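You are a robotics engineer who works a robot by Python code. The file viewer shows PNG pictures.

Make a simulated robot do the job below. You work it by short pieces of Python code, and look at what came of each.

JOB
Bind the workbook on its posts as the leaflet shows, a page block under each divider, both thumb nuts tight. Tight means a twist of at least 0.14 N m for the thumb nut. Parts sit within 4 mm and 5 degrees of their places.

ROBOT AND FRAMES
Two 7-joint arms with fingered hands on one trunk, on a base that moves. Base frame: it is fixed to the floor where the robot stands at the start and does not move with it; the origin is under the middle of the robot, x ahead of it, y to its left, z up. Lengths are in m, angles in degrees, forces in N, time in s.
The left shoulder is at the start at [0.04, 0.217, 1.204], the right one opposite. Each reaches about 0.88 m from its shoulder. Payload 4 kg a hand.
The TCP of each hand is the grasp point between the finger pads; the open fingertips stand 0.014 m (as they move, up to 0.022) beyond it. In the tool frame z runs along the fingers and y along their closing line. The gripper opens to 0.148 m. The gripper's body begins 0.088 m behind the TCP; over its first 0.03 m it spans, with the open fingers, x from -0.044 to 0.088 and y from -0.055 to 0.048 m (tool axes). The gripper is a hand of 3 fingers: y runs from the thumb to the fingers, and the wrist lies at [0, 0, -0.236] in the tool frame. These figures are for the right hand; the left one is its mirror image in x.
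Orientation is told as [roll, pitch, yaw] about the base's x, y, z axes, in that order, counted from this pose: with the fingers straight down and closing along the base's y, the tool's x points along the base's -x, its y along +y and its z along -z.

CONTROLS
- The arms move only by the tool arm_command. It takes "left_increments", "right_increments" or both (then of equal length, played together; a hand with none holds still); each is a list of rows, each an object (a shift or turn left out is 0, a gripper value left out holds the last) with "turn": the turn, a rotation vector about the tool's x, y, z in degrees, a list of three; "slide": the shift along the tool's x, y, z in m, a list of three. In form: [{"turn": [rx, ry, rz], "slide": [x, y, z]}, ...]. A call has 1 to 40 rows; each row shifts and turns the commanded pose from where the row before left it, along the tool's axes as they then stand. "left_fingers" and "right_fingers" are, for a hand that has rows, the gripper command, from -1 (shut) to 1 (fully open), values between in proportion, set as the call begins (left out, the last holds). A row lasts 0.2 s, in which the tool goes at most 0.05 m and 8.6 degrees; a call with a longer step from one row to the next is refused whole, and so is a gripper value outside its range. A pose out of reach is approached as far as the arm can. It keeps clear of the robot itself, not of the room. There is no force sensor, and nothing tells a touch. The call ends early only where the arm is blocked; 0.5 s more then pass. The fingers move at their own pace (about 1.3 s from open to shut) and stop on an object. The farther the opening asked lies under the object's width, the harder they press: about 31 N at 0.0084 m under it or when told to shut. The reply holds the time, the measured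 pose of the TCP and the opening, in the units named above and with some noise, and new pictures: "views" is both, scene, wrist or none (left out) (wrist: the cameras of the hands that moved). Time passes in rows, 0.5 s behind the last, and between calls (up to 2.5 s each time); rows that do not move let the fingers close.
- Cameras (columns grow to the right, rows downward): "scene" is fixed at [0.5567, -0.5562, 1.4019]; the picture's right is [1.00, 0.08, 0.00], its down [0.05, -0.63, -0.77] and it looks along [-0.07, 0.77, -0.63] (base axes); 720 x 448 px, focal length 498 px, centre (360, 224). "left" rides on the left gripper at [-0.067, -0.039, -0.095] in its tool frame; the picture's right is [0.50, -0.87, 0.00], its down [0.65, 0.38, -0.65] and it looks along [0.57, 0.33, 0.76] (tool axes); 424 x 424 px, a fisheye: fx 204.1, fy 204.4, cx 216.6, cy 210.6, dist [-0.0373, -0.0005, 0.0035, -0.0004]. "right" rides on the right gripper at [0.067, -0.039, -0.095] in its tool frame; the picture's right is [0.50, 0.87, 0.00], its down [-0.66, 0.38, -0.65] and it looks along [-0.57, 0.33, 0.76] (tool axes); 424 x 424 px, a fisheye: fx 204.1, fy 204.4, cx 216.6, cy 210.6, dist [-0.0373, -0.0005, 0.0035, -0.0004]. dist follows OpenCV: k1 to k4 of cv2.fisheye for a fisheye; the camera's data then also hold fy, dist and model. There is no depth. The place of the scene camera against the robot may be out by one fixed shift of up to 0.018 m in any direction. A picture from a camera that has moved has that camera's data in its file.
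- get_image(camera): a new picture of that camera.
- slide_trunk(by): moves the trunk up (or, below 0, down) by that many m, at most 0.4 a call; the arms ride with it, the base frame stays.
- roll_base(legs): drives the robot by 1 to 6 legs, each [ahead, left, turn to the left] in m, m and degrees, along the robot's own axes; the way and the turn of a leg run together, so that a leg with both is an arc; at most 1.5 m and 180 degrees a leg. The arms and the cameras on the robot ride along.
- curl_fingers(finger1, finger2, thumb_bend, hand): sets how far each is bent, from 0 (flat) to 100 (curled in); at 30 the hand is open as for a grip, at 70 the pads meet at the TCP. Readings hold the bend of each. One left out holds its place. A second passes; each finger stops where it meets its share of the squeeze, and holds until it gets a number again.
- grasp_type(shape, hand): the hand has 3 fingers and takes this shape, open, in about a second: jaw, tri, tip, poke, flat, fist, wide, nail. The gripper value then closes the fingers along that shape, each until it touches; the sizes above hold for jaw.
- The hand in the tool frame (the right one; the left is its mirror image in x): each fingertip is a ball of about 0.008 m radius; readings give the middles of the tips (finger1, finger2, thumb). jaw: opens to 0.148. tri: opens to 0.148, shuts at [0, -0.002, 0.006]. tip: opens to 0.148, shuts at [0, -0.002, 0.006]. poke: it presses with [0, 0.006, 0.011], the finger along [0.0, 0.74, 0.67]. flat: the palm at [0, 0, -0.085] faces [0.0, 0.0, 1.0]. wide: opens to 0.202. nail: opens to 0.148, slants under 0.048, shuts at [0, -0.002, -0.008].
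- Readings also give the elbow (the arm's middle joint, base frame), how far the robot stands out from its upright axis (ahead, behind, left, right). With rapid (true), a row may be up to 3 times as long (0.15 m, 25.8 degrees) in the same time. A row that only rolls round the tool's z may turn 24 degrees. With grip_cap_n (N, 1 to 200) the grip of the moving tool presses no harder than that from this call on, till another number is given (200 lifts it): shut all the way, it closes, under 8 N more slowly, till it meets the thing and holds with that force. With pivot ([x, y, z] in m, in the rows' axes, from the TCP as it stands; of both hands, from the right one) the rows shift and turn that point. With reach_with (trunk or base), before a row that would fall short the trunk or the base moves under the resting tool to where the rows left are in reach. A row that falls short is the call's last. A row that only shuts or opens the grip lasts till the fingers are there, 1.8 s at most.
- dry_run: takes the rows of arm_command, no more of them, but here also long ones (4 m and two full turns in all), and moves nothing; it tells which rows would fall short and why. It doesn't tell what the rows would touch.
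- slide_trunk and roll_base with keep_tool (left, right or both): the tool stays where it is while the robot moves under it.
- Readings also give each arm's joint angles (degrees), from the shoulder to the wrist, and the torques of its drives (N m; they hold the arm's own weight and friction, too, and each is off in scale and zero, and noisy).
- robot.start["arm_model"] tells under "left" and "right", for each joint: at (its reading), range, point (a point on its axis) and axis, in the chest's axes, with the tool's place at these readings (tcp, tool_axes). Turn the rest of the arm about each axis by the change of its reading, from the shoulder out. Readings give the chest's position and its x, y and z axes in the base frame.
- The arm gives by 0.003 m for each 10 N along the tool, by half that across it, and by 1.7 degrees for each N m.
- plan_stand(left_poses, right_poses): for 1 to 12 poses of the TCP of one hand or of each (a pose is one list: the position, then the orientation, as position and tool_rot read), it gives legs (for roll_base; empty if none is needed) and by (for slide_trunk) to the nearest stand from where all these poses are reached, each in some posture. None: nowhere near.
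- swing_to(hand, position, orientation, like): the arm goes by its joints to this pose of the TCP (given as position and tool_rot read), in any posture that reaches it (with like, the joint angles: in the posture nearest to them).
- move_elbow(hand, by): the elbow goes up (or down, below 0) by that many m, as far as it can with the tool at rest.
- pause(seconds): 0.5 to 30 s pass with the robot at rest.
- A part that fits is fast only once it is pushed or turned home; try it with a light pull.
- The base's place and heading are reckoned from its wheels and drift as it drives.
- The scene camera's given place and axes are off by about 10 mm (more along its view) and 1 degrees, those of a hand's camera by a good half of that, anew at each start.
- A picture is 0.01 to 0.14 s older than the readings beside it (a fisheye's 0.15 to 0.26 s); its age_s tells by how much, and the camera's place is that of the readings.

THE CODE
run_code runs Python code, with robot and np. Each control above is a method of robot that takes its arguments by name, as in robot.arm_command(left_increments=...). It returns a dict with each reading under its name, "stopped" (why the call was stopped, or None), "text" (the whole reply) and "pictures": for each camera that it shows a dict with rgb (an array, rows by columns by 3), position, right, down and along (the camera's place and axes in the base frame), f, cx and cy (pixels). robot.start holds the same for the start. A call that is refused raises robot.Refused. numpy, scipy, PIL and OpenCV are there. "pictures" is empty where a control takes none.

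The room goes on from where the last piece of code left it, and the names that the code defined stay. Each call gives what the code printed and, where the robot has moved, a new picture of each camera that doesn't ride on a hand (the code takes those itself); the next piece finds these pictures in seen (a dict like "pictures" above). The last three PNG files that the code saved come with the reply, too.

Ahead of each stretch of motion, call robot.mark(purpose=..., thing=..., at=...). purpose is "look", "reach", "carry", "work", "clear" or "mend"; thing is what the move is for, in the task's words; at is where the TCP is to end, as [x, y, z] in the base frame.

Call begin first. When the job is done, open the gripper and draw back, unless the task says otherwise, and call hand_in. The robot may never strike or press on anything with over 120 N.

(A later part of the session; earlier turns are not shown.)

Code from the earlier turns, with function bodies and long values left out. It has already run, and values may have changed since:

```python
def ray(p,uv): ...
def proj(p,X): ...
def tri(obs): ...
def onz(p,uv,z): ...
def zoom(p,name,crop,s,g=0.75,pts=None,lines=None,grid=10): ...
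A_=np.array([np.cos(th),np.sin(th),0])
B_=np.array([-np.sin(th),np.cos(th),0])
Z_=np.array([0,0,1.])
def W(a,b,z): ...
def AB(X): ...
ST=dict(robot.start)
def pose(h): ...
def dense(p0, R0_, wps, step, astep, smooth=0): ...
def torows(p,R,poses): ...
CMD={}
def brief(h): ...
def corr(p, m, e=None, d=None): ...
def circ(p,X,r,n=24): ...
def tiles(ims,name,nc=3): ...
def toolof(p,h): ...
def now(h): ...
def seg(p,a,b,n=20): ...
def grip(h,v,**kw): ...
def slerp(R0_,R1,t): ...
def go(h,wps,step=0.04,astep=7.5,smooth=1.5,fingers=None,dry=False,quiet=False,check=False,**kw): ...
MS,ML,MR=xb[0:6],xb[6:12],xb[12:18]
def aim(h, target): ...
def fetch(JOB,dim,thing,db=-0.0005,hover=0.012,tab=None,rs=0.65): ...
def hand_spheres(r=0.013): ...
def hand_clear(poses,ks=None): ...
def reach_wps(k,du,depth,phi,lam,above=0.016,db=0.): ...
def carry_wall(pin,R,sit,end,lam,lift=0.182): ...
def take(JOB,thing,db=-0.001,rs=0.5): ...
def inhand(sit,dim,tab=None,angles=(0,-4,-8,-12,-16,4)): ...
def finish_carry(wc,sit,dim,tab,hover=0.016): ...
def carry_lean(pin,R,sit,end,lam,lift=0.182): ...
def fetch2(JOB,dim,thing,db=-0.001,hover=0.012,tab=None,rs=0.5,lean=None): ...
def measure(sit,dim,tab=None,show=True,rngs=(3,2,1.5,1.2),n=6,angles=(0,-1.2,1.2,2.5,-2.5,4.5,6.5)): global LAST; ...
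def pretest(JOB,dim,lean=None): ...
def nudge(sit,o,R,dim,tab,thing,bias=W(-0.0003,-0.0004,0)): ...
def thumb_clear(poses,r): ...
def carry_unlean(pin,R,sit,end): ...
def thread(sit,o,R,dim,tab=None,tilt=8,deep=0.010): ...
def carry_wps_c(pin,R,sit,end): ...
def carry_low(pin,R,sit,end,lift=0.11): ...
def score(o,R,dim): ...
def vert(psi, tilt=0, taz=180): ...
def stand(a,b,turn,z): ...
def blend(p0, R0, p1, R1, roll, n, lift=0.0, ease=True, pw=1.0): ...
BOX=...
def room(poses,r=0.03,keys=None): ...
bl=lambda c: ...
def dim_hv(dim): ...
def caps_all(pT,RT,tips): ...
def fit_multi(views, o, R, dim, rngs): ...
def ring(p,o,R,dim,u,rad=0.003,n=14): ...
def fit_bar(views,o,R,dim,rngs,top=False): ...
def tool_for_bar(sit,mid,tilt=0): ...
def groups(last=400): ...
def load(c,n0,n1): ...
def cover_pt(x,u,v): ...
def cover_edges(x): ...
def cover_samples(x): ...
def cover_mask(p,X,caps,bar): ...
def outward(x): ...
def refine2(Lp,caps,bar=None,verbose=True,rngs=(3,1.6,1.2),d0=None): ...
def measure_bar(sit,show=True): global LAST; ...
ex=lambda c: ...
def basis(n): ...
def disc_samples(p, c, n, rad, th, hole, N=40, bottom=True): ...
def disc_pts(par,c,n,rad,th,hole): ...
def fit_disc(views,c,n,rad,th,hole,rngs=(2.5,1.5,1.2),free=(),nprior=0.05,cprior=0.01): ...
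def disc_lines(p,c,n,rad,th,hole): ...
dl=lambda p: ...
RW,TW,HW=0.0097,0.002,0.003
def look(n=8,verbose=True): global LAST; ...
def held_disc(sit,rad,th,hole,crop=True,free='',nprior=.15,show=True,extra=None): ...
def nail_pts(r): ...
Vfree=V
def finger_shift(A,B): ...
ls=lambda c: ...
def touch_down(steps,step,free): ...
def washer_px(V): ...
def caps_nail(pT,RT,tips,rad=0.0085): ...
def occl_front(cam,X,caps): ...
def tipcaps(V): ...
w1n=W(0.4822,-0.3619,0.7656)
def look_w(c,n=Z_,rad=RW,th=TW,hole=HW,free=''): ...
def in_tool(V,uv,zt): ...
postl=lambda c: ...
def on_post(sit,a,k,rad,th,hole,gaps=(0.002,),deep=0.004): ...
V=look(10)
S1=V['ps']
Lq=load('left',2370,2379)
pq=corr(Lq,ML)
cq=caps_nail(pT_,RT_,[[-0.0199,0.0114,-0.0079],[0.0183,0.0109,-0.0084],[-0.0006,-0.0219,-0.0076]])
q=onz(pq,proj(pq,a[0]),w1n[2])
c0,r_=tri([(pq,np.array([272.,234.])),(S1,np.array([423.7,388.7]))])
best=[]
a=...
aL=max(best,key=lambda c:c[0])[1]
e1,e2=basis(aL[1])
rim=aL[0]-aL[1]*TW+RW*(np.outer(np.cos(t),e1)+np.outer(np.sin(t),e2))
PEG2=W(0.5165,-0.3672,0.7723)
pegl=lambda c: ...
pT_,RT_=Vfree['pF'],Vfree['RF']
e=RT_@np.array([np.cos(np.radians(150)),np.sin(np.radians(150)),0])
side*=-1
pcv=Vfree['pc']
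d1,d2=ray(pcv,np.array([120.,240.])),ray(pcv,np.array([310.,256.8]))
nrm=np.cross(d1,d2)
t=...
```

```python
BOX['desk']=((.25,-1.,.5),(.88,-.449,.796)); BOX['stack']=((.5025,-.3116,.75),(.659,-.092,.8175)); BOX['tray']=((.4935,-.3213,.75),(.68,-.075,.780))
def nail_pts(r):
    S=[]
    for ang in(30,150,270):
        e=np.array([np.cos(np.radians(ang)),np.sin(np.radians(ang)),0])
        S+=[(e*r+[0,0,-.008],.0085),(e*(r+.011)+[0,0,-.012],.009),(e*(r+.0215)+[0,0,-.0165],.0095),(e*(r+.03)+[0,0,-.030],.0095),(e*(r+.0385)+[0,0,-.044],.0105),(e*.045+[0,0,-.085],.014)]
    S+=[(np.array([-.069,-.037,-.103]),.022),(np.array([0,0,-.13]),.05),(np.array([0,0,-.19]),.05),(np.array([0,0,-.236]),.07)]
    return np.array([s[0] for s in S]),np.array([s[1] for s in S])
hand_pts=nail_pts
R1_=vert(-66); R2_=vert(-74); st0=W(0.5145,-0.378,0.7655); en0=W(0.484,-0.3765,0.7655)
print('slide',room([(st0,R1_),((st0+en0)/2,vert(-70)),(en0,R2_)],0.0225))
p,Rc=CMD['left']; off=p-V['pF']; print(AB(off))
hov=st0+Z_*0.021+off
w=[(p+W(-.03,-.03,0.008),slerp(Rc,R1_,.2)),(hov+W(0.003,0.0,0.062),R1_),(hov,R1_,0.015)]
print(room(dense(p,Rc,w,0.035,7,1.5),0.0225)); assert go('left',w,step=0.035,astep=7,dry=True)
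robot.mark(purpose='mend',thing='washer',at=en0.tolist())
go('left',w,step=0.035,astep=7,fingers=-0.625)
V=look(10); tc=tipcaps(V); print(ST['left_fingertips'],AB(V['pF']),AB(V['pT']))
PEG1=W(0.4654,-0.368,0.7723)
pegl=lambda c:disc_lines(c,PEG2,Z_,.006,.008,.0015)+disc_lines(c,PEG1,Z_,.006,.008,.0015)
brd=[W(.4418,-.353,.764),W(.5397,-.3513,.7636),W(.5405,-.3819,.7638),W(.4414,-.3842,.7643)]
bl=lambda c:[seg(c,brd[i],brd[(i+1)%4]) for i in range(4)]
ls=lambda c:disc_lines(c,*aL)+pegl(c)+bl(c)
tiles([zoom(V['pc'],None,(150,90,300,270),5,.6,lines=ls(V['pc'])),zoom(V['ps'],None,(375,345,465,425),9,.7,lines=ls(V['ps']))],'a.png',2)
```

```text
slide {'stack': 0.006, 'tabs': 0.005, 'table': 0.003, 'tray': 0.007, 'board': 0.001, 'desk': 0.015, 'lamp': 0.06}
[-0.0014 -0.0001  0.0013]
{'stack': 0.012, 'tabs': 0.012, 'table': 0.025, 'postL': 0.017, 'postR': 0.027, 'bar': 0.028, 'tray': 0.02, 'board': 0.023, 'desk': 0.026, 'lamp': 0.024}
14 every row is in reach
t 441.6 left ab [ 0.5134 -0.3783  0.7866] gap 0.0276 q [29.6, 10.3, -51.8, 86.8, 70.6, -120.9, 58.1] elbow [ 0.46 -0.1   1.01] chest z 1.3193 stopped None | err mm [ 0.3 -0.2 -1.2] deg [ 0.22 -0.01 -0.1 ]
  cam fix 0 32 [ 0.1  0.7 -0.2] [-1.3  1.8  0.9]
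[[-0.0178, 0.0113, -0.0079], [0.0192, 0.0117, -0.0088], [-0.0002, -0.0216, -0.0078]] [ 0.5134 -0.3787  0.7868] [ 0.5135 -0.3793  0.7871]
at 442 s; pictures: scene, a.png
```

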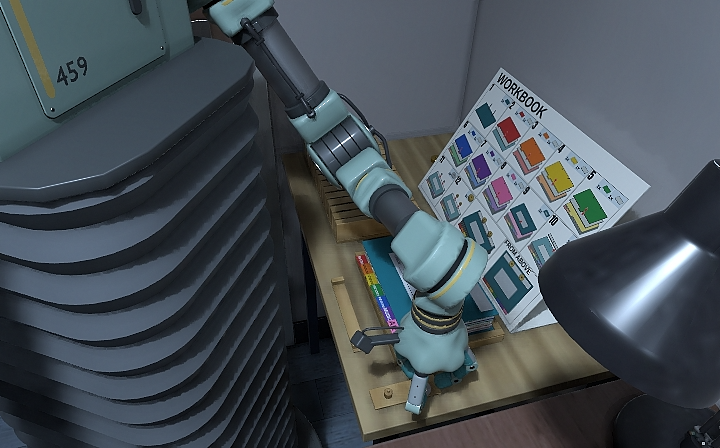

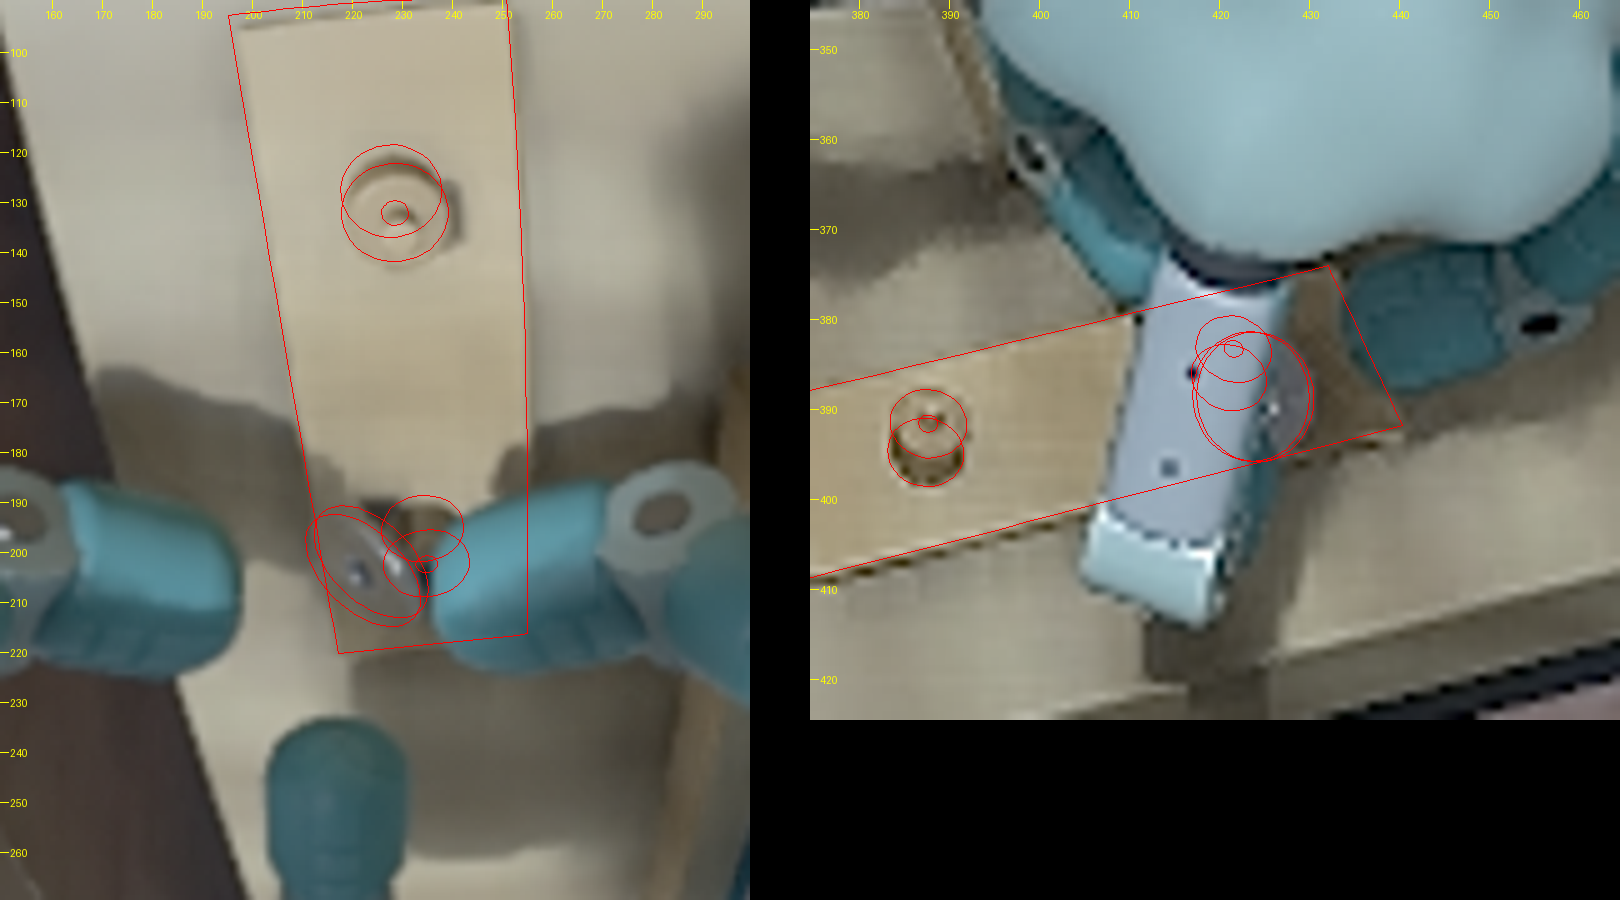

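```python
import inspect
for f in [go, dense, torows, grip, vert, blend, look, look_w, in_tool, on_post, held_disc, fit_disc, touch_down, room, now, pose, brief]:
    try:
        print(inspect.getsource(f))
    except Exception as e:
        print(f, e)
```

```text
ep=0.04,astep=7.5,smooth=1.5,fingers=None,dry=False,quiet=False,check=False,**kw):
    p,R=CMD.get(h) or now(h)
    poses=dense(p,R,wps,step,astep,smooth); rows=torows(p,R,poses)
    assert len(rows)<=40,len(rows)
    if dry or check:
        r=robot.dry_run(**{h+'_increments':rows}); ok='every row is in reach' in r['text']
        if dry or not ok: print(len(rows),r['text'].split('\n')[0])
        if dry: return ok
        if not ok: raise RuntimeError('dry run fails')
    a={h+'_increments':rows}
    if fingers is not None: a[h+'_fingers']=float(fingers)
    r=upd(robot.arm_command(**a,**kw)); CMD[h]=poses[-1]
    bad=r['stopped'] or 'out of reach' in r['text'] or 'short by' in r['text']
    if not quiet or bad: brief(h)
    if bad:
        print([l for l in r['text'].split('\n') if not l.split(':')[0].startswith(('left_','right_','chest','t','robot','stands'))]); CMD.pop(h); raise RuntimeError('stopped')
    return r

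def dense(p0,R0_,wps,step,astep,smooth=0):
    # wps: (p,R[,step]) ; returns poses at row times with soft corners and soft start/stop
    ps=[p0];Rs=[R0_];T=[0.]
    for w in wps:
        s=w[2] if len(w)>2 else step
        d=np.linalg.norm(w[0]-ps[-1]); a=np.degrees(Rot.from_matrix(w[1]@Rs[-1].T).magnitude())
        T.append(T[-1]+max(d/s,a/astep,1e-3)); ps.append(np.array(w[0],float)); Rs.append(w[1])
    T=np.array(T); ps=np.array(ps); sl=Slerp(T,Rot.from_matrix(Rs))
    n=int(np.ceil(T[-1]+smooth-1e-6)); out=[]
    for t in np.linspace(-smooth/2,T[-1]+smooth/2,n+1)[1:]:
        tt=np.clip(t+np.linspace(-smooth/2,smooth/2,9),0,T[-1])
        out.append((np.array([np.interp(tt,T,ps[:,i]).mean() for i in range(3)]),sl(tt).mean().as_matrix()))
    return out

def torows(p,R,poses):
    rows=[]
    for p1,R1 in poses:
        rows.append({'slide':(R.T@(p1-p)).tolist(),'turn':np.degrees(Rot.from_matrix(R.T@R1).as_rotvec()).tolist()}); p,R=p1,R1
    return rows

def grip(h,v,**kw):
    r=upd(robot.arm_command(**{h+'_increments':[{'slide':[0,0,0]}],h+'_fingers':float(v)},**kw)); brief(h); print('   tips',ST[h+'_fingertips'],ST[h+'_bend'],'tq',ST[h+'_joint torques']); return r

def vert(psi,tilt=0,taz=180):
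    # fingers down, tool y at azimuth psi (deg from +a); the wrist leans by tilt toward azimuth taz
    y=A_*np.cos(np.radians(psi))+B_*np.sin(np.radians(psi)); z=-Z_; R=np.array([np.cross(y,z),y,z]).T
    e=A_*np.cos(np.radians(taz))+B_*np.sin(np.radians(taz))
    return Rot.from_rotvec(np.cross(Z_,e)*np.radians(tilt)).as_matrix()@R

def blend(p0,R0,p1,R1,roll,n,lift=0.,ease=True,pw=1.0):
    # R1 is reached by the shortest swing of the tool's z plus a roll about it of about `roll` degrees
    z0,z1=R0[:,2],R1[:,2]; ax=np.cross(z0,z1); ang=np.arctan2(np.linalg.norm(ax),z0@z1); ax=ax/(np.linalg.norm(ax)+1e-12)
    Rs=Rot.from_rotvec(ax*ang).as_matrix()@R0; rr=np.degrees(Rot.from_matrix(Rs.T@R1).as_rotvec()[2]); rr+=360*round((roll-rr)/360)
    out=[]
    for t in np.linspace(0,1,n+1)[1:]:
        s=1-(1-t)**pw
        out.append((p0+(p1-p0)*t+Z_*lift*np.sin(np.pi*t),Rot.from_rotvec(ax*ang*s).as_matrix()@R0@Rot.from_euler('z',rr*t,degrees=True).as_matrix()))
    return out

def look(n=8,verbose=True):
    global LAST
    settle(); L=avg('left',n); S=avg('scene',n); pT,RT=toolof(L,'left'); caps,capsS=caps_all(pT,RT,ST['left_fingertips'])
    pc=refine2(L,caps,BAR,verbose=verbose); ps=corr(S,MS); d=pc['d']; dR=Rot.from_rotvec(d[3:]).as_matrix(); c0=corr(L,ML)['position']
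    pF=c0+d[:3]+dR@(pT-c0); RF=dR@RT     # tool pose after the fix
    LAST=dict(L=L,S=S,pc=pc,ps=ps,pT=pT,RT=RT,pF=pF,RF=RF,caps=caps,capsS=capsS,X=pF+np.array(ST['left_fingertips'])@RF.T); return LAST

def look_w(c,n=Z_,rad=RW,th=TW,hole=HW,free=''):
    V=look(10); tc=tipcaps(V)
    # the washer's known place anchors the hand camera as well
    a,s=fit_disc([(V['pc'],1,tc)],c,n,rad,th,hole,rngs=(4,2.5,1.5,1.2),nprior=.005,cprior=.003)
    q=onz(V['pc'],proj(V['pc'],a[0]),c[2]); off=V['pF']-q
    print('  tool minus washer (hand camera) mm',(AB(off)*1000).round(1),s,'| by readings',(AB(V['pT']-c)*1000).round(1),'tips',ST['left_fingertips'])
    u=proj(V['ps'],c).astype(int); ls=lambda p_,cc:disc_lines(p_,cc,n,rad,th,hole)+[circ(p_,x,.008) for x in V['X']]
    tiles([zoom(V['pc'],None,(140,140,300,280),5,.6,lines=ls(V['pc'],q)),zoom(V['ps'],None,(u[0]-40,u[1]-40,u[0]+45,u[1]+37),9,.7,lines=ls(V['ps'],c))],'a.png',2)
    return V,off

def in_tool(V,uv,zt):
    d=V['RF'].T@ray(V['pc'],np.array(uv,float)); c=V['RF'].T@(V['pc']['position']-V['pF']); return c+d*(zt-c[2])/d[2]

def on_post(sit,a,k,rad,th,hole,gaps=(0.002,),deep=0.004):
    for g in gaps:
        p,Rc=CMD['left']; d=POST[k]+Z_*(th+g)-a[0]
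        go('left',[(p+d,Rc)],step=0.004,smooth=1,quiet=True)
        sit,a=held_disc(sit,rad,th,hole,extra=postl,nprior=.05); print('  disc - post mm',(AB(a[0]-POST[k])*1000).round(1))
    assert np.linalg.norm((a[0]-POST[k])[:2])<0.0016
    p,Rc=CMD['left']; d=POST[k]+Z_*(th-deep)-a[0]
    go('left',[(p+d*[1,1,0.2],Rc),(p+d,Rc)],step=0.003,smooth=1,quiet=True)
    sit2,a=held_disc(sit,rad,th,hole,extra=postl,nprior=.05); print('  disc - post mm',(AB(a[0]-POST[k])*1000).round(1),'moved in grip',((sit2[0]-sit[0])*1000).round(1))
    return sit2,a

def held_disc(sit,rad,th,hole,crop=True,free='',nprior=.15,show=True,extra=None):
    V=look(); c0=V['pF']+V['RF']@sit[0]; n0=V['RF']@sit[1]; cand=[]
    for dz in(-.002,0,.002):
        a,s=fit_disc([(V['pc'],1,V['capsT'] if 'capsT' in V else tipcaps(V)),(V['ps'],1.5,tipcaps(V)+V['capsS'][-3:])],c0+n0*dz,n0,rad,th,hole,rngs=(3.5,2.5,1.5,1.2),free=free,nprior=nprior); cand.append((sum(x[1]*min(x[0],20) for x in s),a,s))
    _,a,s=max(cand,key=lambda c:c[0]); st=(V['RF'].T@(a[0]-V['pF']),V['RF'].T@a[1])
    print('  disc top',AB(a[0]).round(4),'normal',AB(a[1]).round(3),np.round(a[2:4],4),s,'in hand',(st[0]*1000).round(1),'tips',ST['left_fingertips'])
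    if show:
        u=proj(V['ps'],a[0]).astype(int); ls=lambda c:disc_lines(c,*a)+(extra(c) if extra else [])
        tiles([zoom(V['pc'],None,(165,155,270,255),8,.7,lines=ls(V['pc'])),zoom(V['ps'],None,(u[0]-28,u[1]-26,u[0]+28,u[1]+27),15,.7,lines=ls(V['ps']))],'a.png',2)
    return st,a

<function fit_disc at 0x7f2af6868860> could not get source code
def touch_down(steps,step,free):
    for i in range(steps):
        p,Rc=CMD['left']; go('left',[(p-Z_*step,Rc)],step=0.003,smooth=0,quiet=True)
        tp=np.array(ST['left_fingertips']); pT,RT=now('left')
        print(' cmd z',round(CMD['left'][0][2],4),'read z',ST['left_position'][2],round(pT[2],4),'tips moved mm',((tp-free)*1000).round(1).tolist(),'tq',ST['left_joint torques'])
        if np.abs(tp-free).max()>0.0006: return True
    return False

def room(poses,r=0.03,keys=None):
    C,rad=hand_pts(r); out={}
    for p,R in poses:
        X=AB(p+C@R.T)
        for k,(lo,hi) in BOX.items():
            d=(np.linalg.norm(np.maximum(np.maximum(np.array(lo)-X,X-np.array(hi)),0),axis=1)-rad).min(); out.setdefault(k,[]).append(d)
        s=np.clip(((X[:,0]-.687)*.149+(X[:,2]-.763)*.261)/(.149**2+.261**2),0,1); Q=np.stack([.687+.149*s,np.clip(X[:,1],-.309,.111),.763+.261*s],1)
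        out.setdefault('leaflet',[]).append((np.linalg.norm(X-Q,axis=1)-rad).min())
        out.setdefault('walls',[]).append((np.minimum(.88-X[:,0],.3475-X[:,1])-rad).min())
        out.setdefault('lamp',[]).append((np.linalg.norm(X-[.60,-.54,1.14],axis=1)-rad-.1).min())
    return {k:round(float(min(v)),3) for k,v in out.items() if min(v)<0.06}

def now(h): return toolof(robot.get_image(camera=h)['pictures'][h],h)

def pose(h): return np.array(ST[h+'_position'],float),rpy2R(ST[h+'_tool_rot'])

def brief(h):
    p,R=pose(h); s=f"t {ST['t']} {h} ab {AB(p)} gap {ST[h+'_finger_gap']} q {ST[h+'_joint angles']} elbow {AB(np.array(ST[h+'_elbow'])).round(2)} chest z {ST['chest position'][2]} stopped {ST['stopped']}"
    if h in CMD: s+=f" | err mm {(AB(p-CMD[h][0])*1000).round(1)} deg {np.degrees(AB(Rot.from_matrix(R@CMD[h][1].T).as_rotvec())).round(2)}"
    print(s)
at 442 s; pictures: none, as the robot has not moved
```

```python
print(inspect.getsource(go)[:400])
brief('left')
print(AB(st0),AB(en0),AB(V['pF']),AB(CMD['left'][0]))
V=look(10)
print(AB(V['pF']).round(4),AB(V['pT']).round(4),AB(V['X']).round(4))
u=proj(V['ps'],aL[0]).astype(int)
ls=lambda p_:disc_lines(p_,*aL)+[circ(p_,x,.008) for x in V['X']]
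tiles([zoom(V['pc'],None,(120,120,320,300),4.5,.6,lines=ls(V['pc'])),zoom(V['ps'],None,(u[0]-60,u[1]-50,u[0]+50,u[1]+49),8,.7,lines=ls(V['ps']))],'a.png',2)
```

```text
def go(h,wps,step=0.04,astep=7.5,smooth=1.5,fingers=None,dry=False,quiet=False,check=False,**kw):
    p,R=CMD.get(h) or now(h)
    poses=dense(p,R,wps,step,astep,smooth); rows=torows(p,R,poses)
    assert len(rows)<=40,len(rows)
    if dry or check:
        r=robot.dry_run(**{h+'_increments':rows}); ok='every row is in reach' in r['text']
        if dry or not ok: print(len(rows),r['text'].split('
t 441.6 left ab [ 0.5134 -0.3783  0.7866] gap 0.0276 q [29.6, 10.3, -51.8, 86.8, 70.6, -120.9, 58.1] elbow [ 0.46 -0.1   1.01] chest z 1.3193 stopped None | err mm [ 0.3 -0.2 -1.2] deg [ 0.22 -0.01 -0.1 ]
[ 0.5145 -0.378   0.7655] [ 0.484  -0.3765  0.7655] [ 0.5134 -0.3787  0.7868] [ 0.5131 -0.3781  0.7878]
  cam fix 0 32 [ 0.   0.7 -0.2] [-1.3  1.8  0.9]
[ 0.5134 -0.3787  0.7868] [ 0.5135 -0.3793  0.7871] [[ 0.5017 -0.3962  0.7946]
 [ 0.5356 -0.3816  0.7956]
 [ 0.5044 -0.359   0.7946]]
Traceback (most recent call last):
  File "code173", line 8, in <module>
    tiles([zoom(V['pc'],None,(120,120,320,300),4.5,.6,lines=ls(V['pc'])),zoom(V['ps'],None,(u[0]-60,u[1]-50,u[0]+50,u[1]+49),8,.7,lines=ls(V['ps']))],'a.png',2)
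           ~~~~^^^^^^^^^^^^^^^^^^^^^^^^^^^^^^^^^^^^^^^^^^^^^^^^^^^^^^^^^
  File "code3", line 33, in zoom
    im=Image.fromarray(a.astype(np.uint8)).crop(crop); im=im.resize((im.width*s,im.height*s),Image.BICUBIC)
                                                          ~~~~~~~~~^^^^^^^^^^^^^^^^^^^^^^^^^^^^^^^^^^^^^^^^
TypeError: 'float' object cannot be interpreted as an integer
at 442 s; pictures: none, as the robot has not moved
```

```python
tiles([zoom(V['pc'],None,(120,120,320,300),4,.6,lines=ls(V['pc'])),zoom(V['ps'],None,(u[0]-60,u[1]-45,u[0]+50,u[1]+45),8,.7,lines=ls(V['ps']))],'a.png',2)
tiles([zoom(V['pc'],None,(120,120,320,300),4,.6),zoom(V['ps'],None,(u[0]-60,u[1]-45,u[0]+50,u[1]+45),8,.7)],'b.png',2)
```

```text
at 442 s; pictures: a.png, b.png
```

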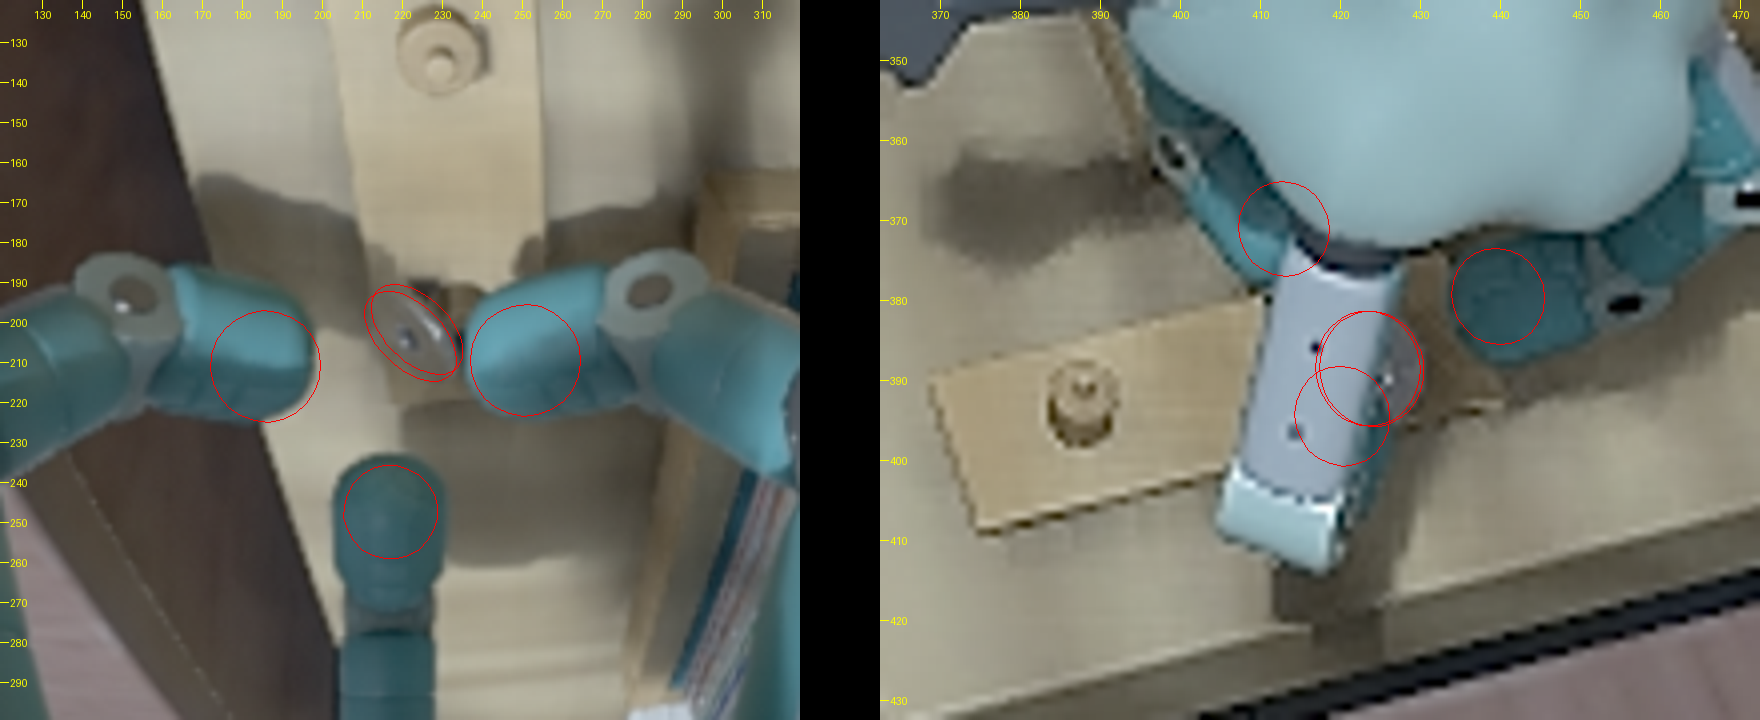

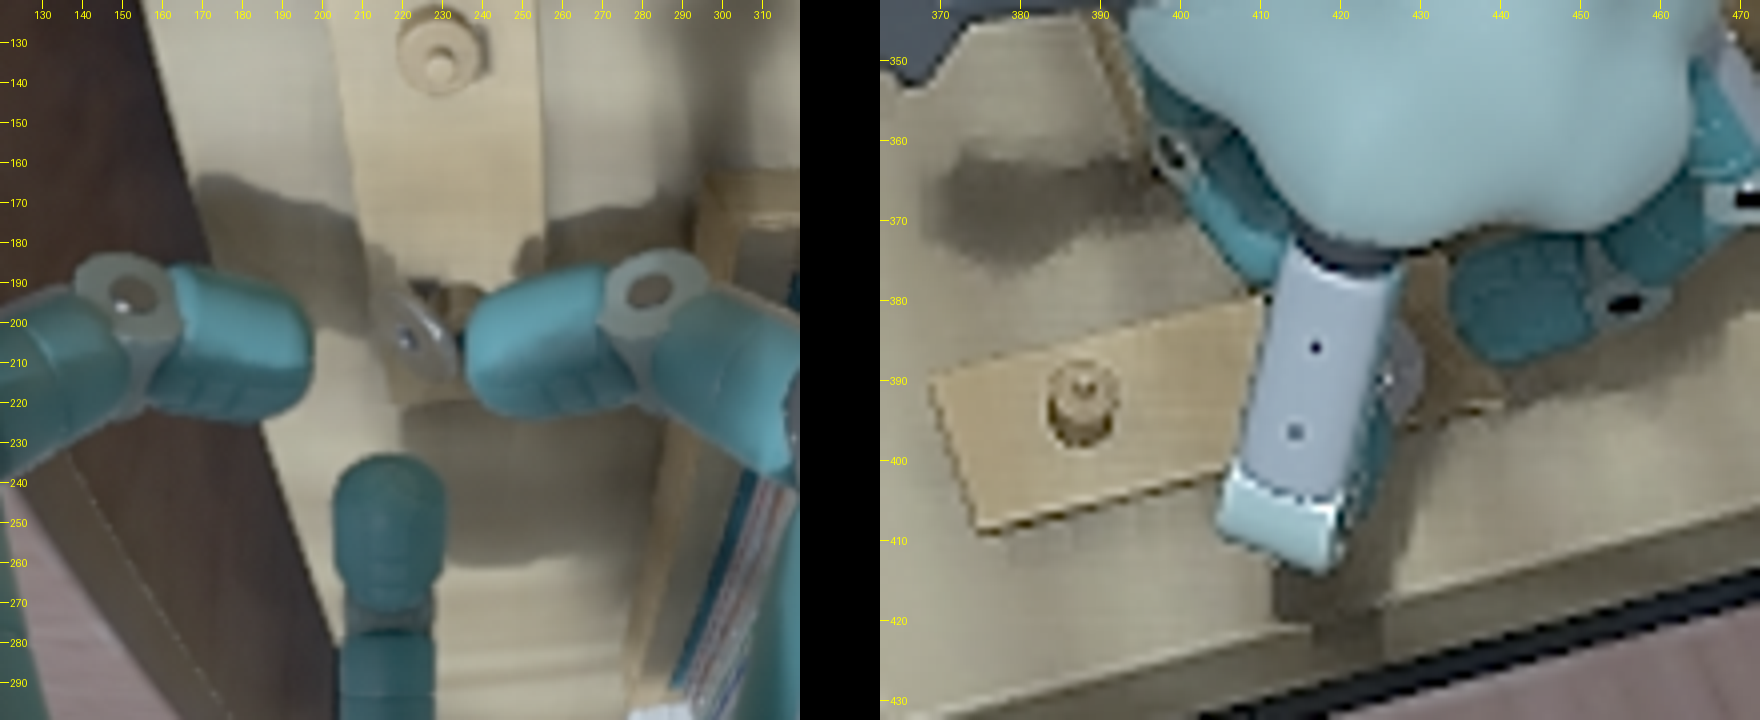

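```python
robot.mark(purpose='mend',thing='washer leaning on its peg',at=en0.tolist())
p,Rc=CMD['left']; off0=p-V['pF']
free=np.array(ST['left_fingertips'])
go('left',[(st0+off0*[1,1,0]+Z_*0.012,R1_,0.008),(st0+off0*[1,1,0]+Z_*0.0012,R1_,0.004)],smooth=1)
print(np.array(ST['left_fingertips'])-free)
V=look(10)
print(AB(V['pF']).round(4),AB(V['pT']).round(4),AB(V['X']).round(4))
tiles([zoom(V['pc'],None,(120,120,320,300),4,.6,lines=ls(V['pc'])),zoom(V['ps'],None,(u[0]-60,u[1]-45,u[0]+50,u[1]+45),8,.7,lines=ls(V['ps']))],'a.png',2)
tiles([zoom(V['pc'],None,(160,160,280,270),7,.6),zoom(V['ps'],None,(u[0]-60,u[1]-45,u[0]+50,u[1]+45),8,.7)],'b.png',2)
```

```text
t 442.9 left ab [ 0.5158 -0.3768  0.7665] gap 0.0276 q [28.9, 10.1, -52.4, 83.2, 66.8, -115.5, 53.9] elbow [ 0.46 -0.1   1.01] chest z 1.3193 stopped None | err mm [ 1.6  0.6 -0.2] deg [ 0.22 -0.01 -0.1 ]
[[0. 0. 0.]
 [0. 0. 0.]
 [0. 0. 0.]]
  cam fix 0 28 [0.5 0.9 0.9] [-1.1  1.4  0.7]
[ 0.5147 -0.3759  0.7674] [ 0.5143 -0.3767  0.7667] [[ 0.503  -0.3934  0.7753]
 [ 0.537  -0.3789  0.7762]
 [ 0.5058 -0.3562  0.7753]]
at 443 s; pictures: scene, a.png, b.png
```

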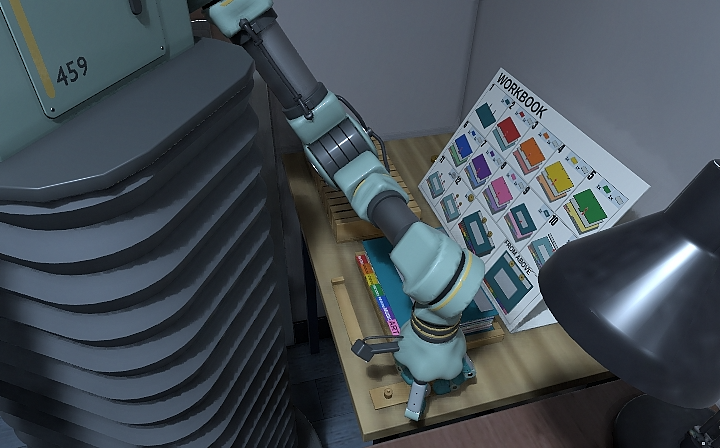

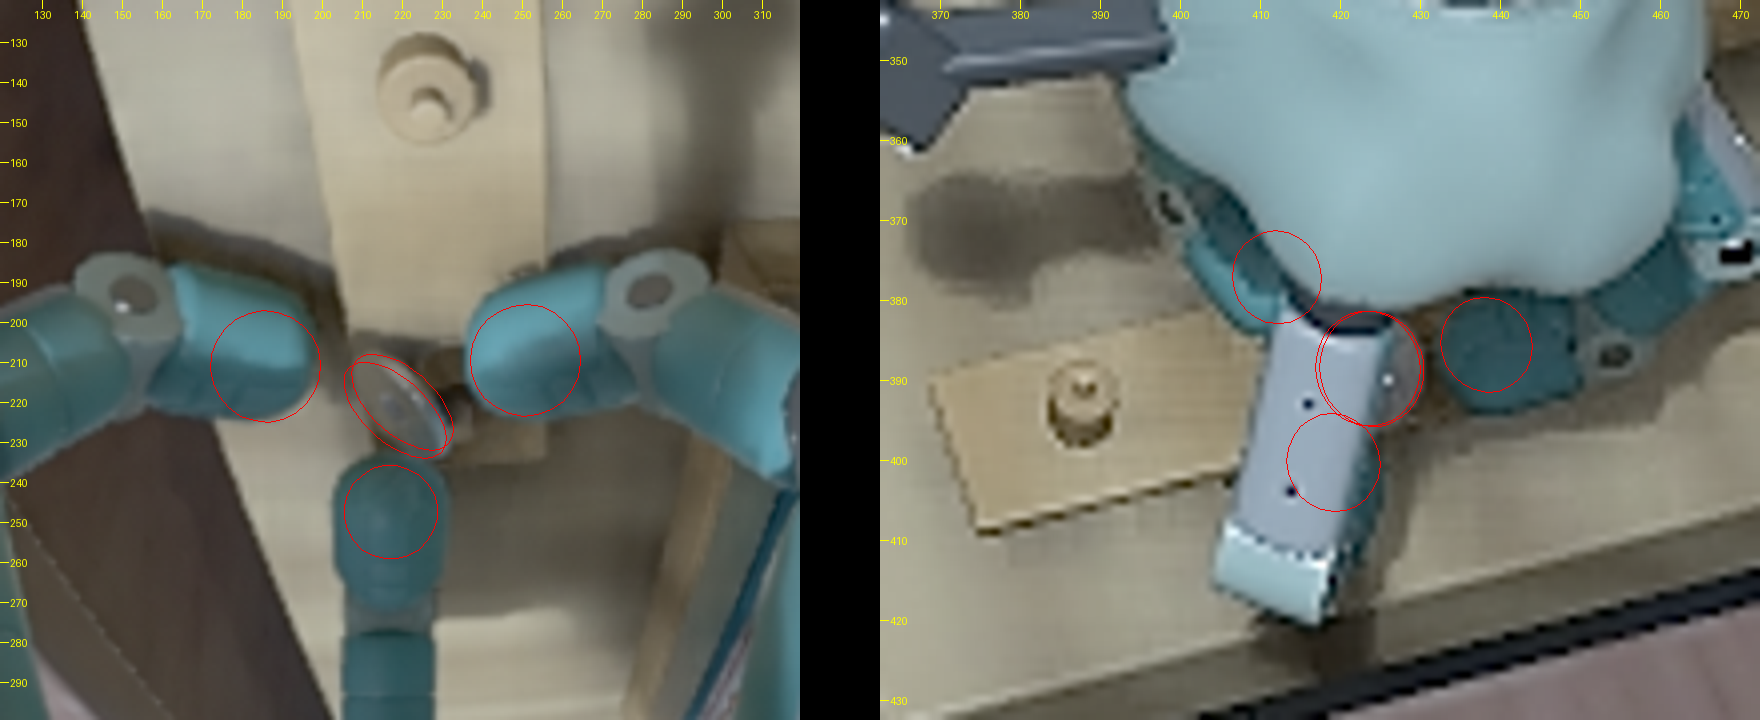

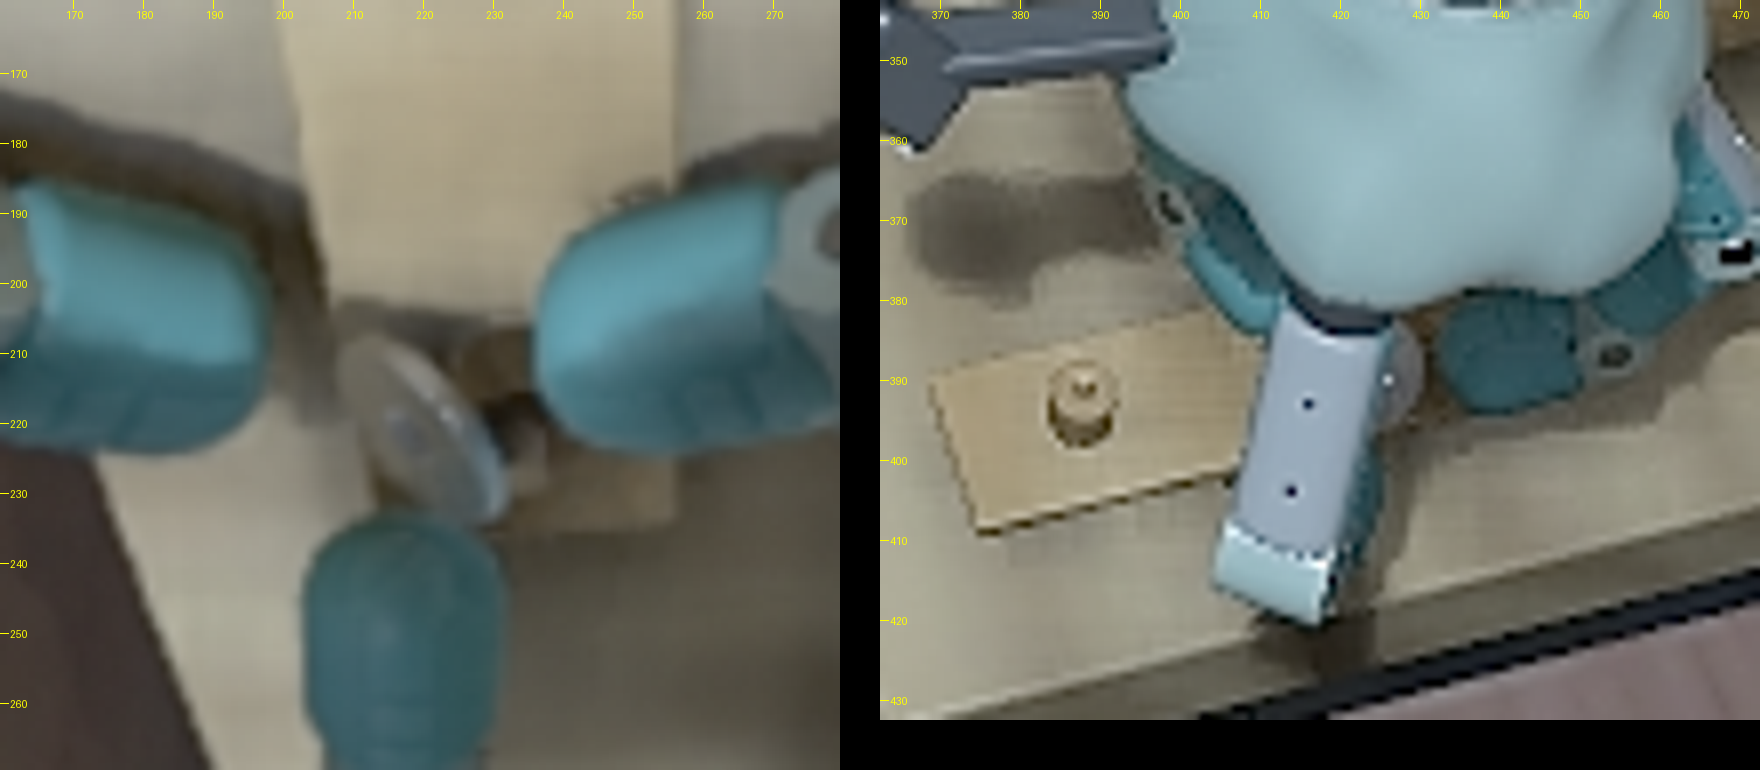

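```python
p,Rc=CMD['left']; off0=p-(V['pF']+V['pT'])/2; print(AB(off0)*1000)
mid0=W(0.497,-0.3778,0.7658); Rm=vert(-71)
go('left',[(W(0.511,-0.3782,0.7660)+off0,vert(-67)),(mid0+off0,Rm)],step=0.0025,smooth=1)
print(np.array(ST['left_fingertips'])-free)
V=look(10)
print(AB(V['pF']).round(4),AB(V['pT']).round(4),AB(V['X']).round(4))
tiles([zoom(V['pc'],None,(160,160,280,270),7,.6),zoom(V['ps'],None,(u[0]-60,u[1]-45,u[0]+50,u[1]+45),8,.7)],'b.png',2)
```

```text
[-0.2755 -1.178  -0.3504]
t 445.1 left ab [ 0.4974 -0.3792  0.7663] gap 0.0276 q [28.2, 9.8, -54.0, 84.9, 66.9, -116.2, 52.1] elbow [ 0.46 -0.1   1.01] chest z 1.3193 stopped None | err mm [ 0.7 -0.2  0.9] deg [0.28 0.1  0.2 ]
[[0. 0. 0.]
 [0. 0. 0.]
 [0. 0. 0.]]
  cam fix 0 27 [ 0.1  0.  -0.9] [-1.5  2.3  0.1]
[ 0.4975 -0.3786  0.7652] [ 0.4976 -0.3785  0.7663] [[ 0.4844 -0.3951  0.7731]
 [ 0.5195 -0.3833  0.7739]
 [ 0.4902 -0.3583  0.7732]]
at 446 s; pictures: scene, b.png
```

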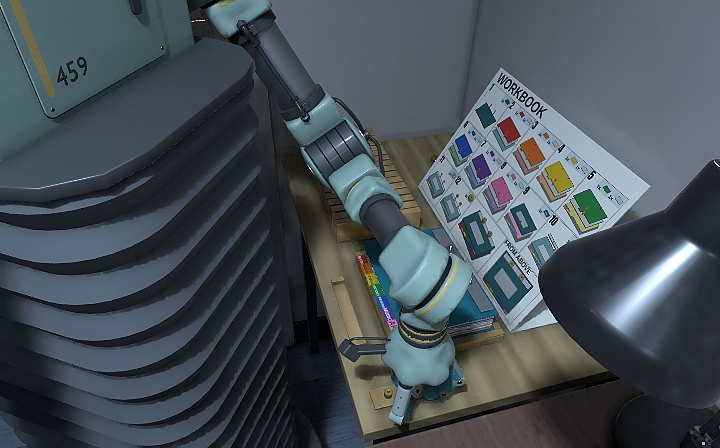

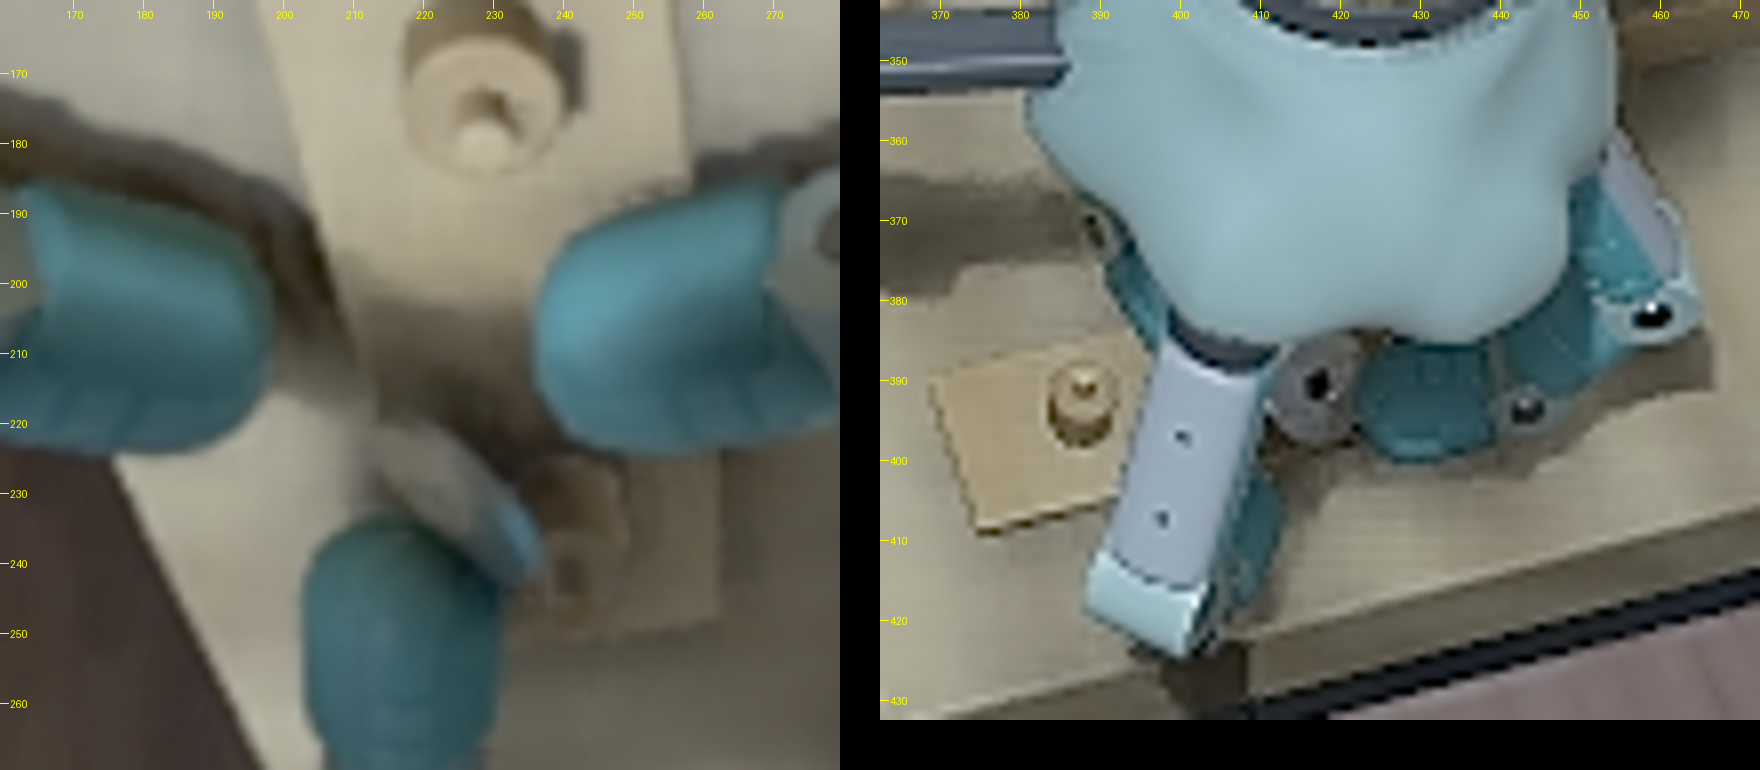

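```python
c,_=tri([(V['pc'],(224.5,232)),(V['ps'],(417,390.5))]) if False else (None,None)
```

```text
at 446 s; pictures: none, as the robot has not moved
```

```python
c,e=tri([(V['pc'],np.array((224,232.))),(V['ps'],np.array((417,390.5)))]); print(AB(c),e, AB(aL[1]))
best=[]
tc=tipcaps(V)
for az in (-120,-100,-80,-60):
  for tl in (35,50):
    n0=W(np.cos(np.radians(az))*np.sin(np.radians(tl)),np.sin(np.radians(az))*np.sin(np.radians(tl)),np.cos(np.radians(tl)))-W(0,0,0)
    a,s=fit_disc([(V['pc'],1,tc),(V['ps'],1.5,tc+V['capsS'][-3:])],c,n0,RW,TW,HW,rngs=(3.5,2.5,1.5,1.2),free='',nprior=.3)
    best.append((sum(x[1]*min(x[0],20) for x in s),a,s)); print(az,tl,AB(a[0]).round(4),AB(a[1]).round(2),s)
_,a,s=max(best,key=lambda x:x[0])
ls=lambda p_:disc_lines(p_,*a)+[circ(p_,x,.008) for x in V['X']]+pegl(p_)
tiles([zoom(V['pc'],None,(190,195,270,270),10,.6,lines=ls(V['pc'])),zoom(V['ps'],None,(395,370,440,412),18,.7,lines=ls(V['ps']))],'a.png',2)
```

```text
[ 0.5062 -0.3766  0.7726] [array([-0.2, -0.2]), array([ 0. , -0.1])] [ 0.0452 -0.5936  0.8035]
-120 35 [ 0.5058 -0.3769  0.7728] [-0.39 -0.55  0.74] [(58, 0.34), (8, 0.89)]
-120 50 [ 0.5058 -0.3769  0.7728] [-0.38 -0.55  0.74] [(58, 0.35), (8, 0.89)]
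-100 35 [ 0.5057 -0.3777  0.7737] [ 0.07 -0.65  0.75] [(59, 0.57), (9, 0.79)]
-100 50 [ 0.5073 -0.3768  0.7717] [ 0.15 -0.74  0.66] [(63, 0.63), (9, 0.97)]
-80 35 [ 0.5057 -0.3777  0.7736] [ 0.07 -0.65  0.75] [(59, 0.57), (9, 0.79)]
-80 50 [ 0.5072 -0.3768  0.7717] [ 0.15 -0.74  0.66] [(63, 0.63), (9, 0.97)]
-60 35 [ 0.5062 -0.3776  0.7736] [ 0.17 -0.62  0.77] [(59, 0.57), (8, 0.81)]
-60 50 [ 0.5072 -0.3768  0.7717] [ 0.15 -0.74  0.66] [(63, 0.63), (9, 0.97)]
at 446 s; pictures: a.png
```

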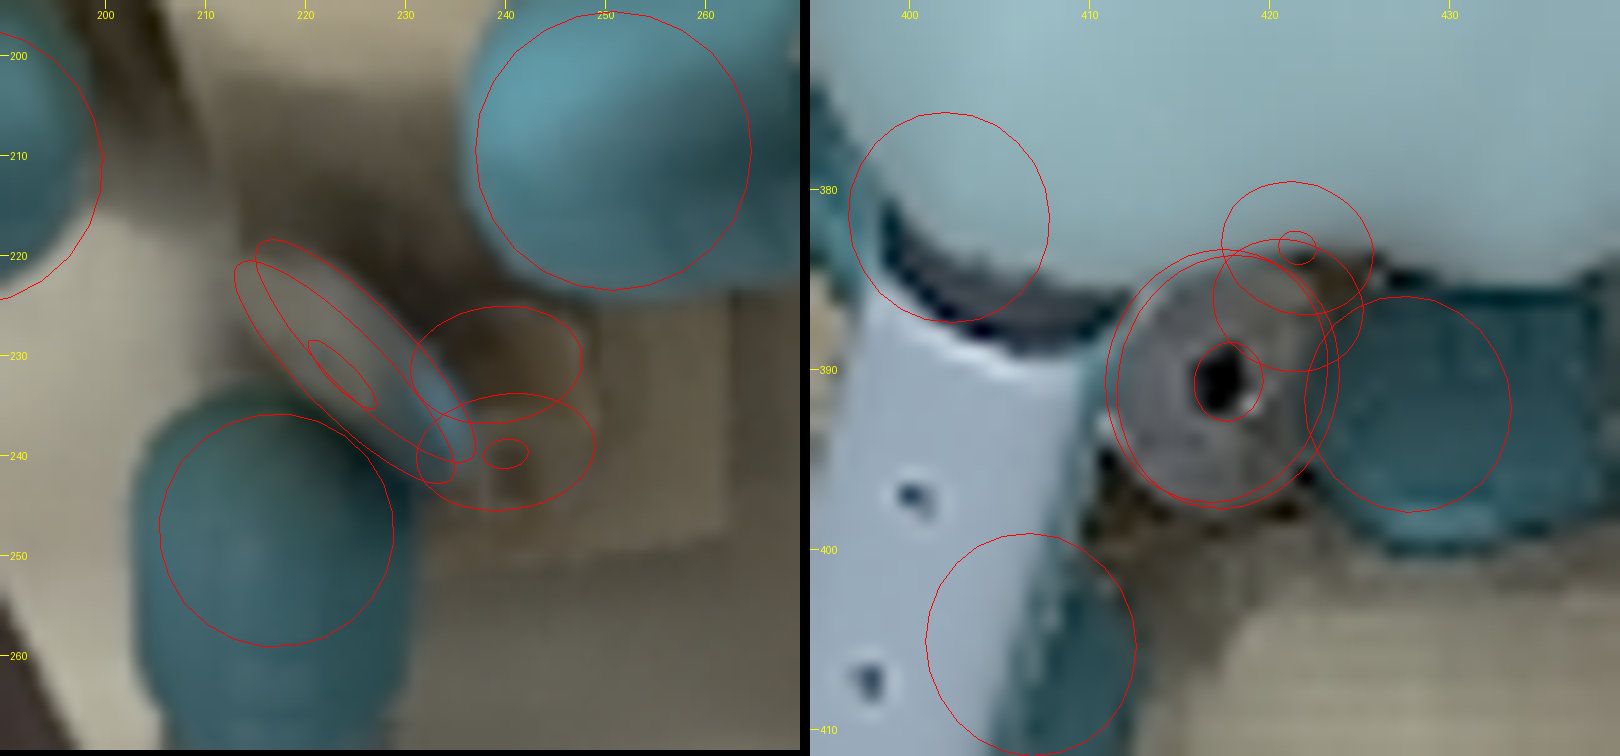

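```python
p,Rc=CMD['left']
go('left',[(p+W(0.485,-0.3768,0.7655)-W(0.4975,-0.3785,0.7658),vert(-75))],step=0.0022,smooth=1)
print(np.array(ST['left_fingertips'])-free)
V=look(10)
print(AB(V['pF']).round(4),AB(V['pT']).round(4),AB(V['X']).round(4))
tiles([zoom(V['pc'],None,(160,160,280,270),7,.6),zoom(V['ps'],None,(u[0]-60,u[1]-45,u[0]+50,u[1]+45),8,.7)],'b.png',2)
```

```text
t 447.2 left ab [ 0.4864 -0.3761  0.7658] gap 0.0276 q [27.6, 10.0, -55.3, 86.6, 67.1, -116.7, 50.3] elbow [ 0.45 -0.1   1.01] chest z 1.3193 stopped None | err mm [2.2 1.1 0.7] deg [0.26 0.17 0.3 ]
[[0. 0. 0.]
 [0. 0. 0.]
 [0. 0. 0.]]
  cam fix 0 30 [ 0.1  0.4 -0.3] [-0.7  1.8  0.5]
[ 0.4852 -0.377   0.765 ] [ 0.4852 -0.3774  0.7654] [[ 0.4711 -0.3927  0.7729]
 [ 0.5069 -0.3833  0.7736]
 [ 0.4794 -0.3563  0.7729]]
at 447 s; pictures: scene, b.png
```

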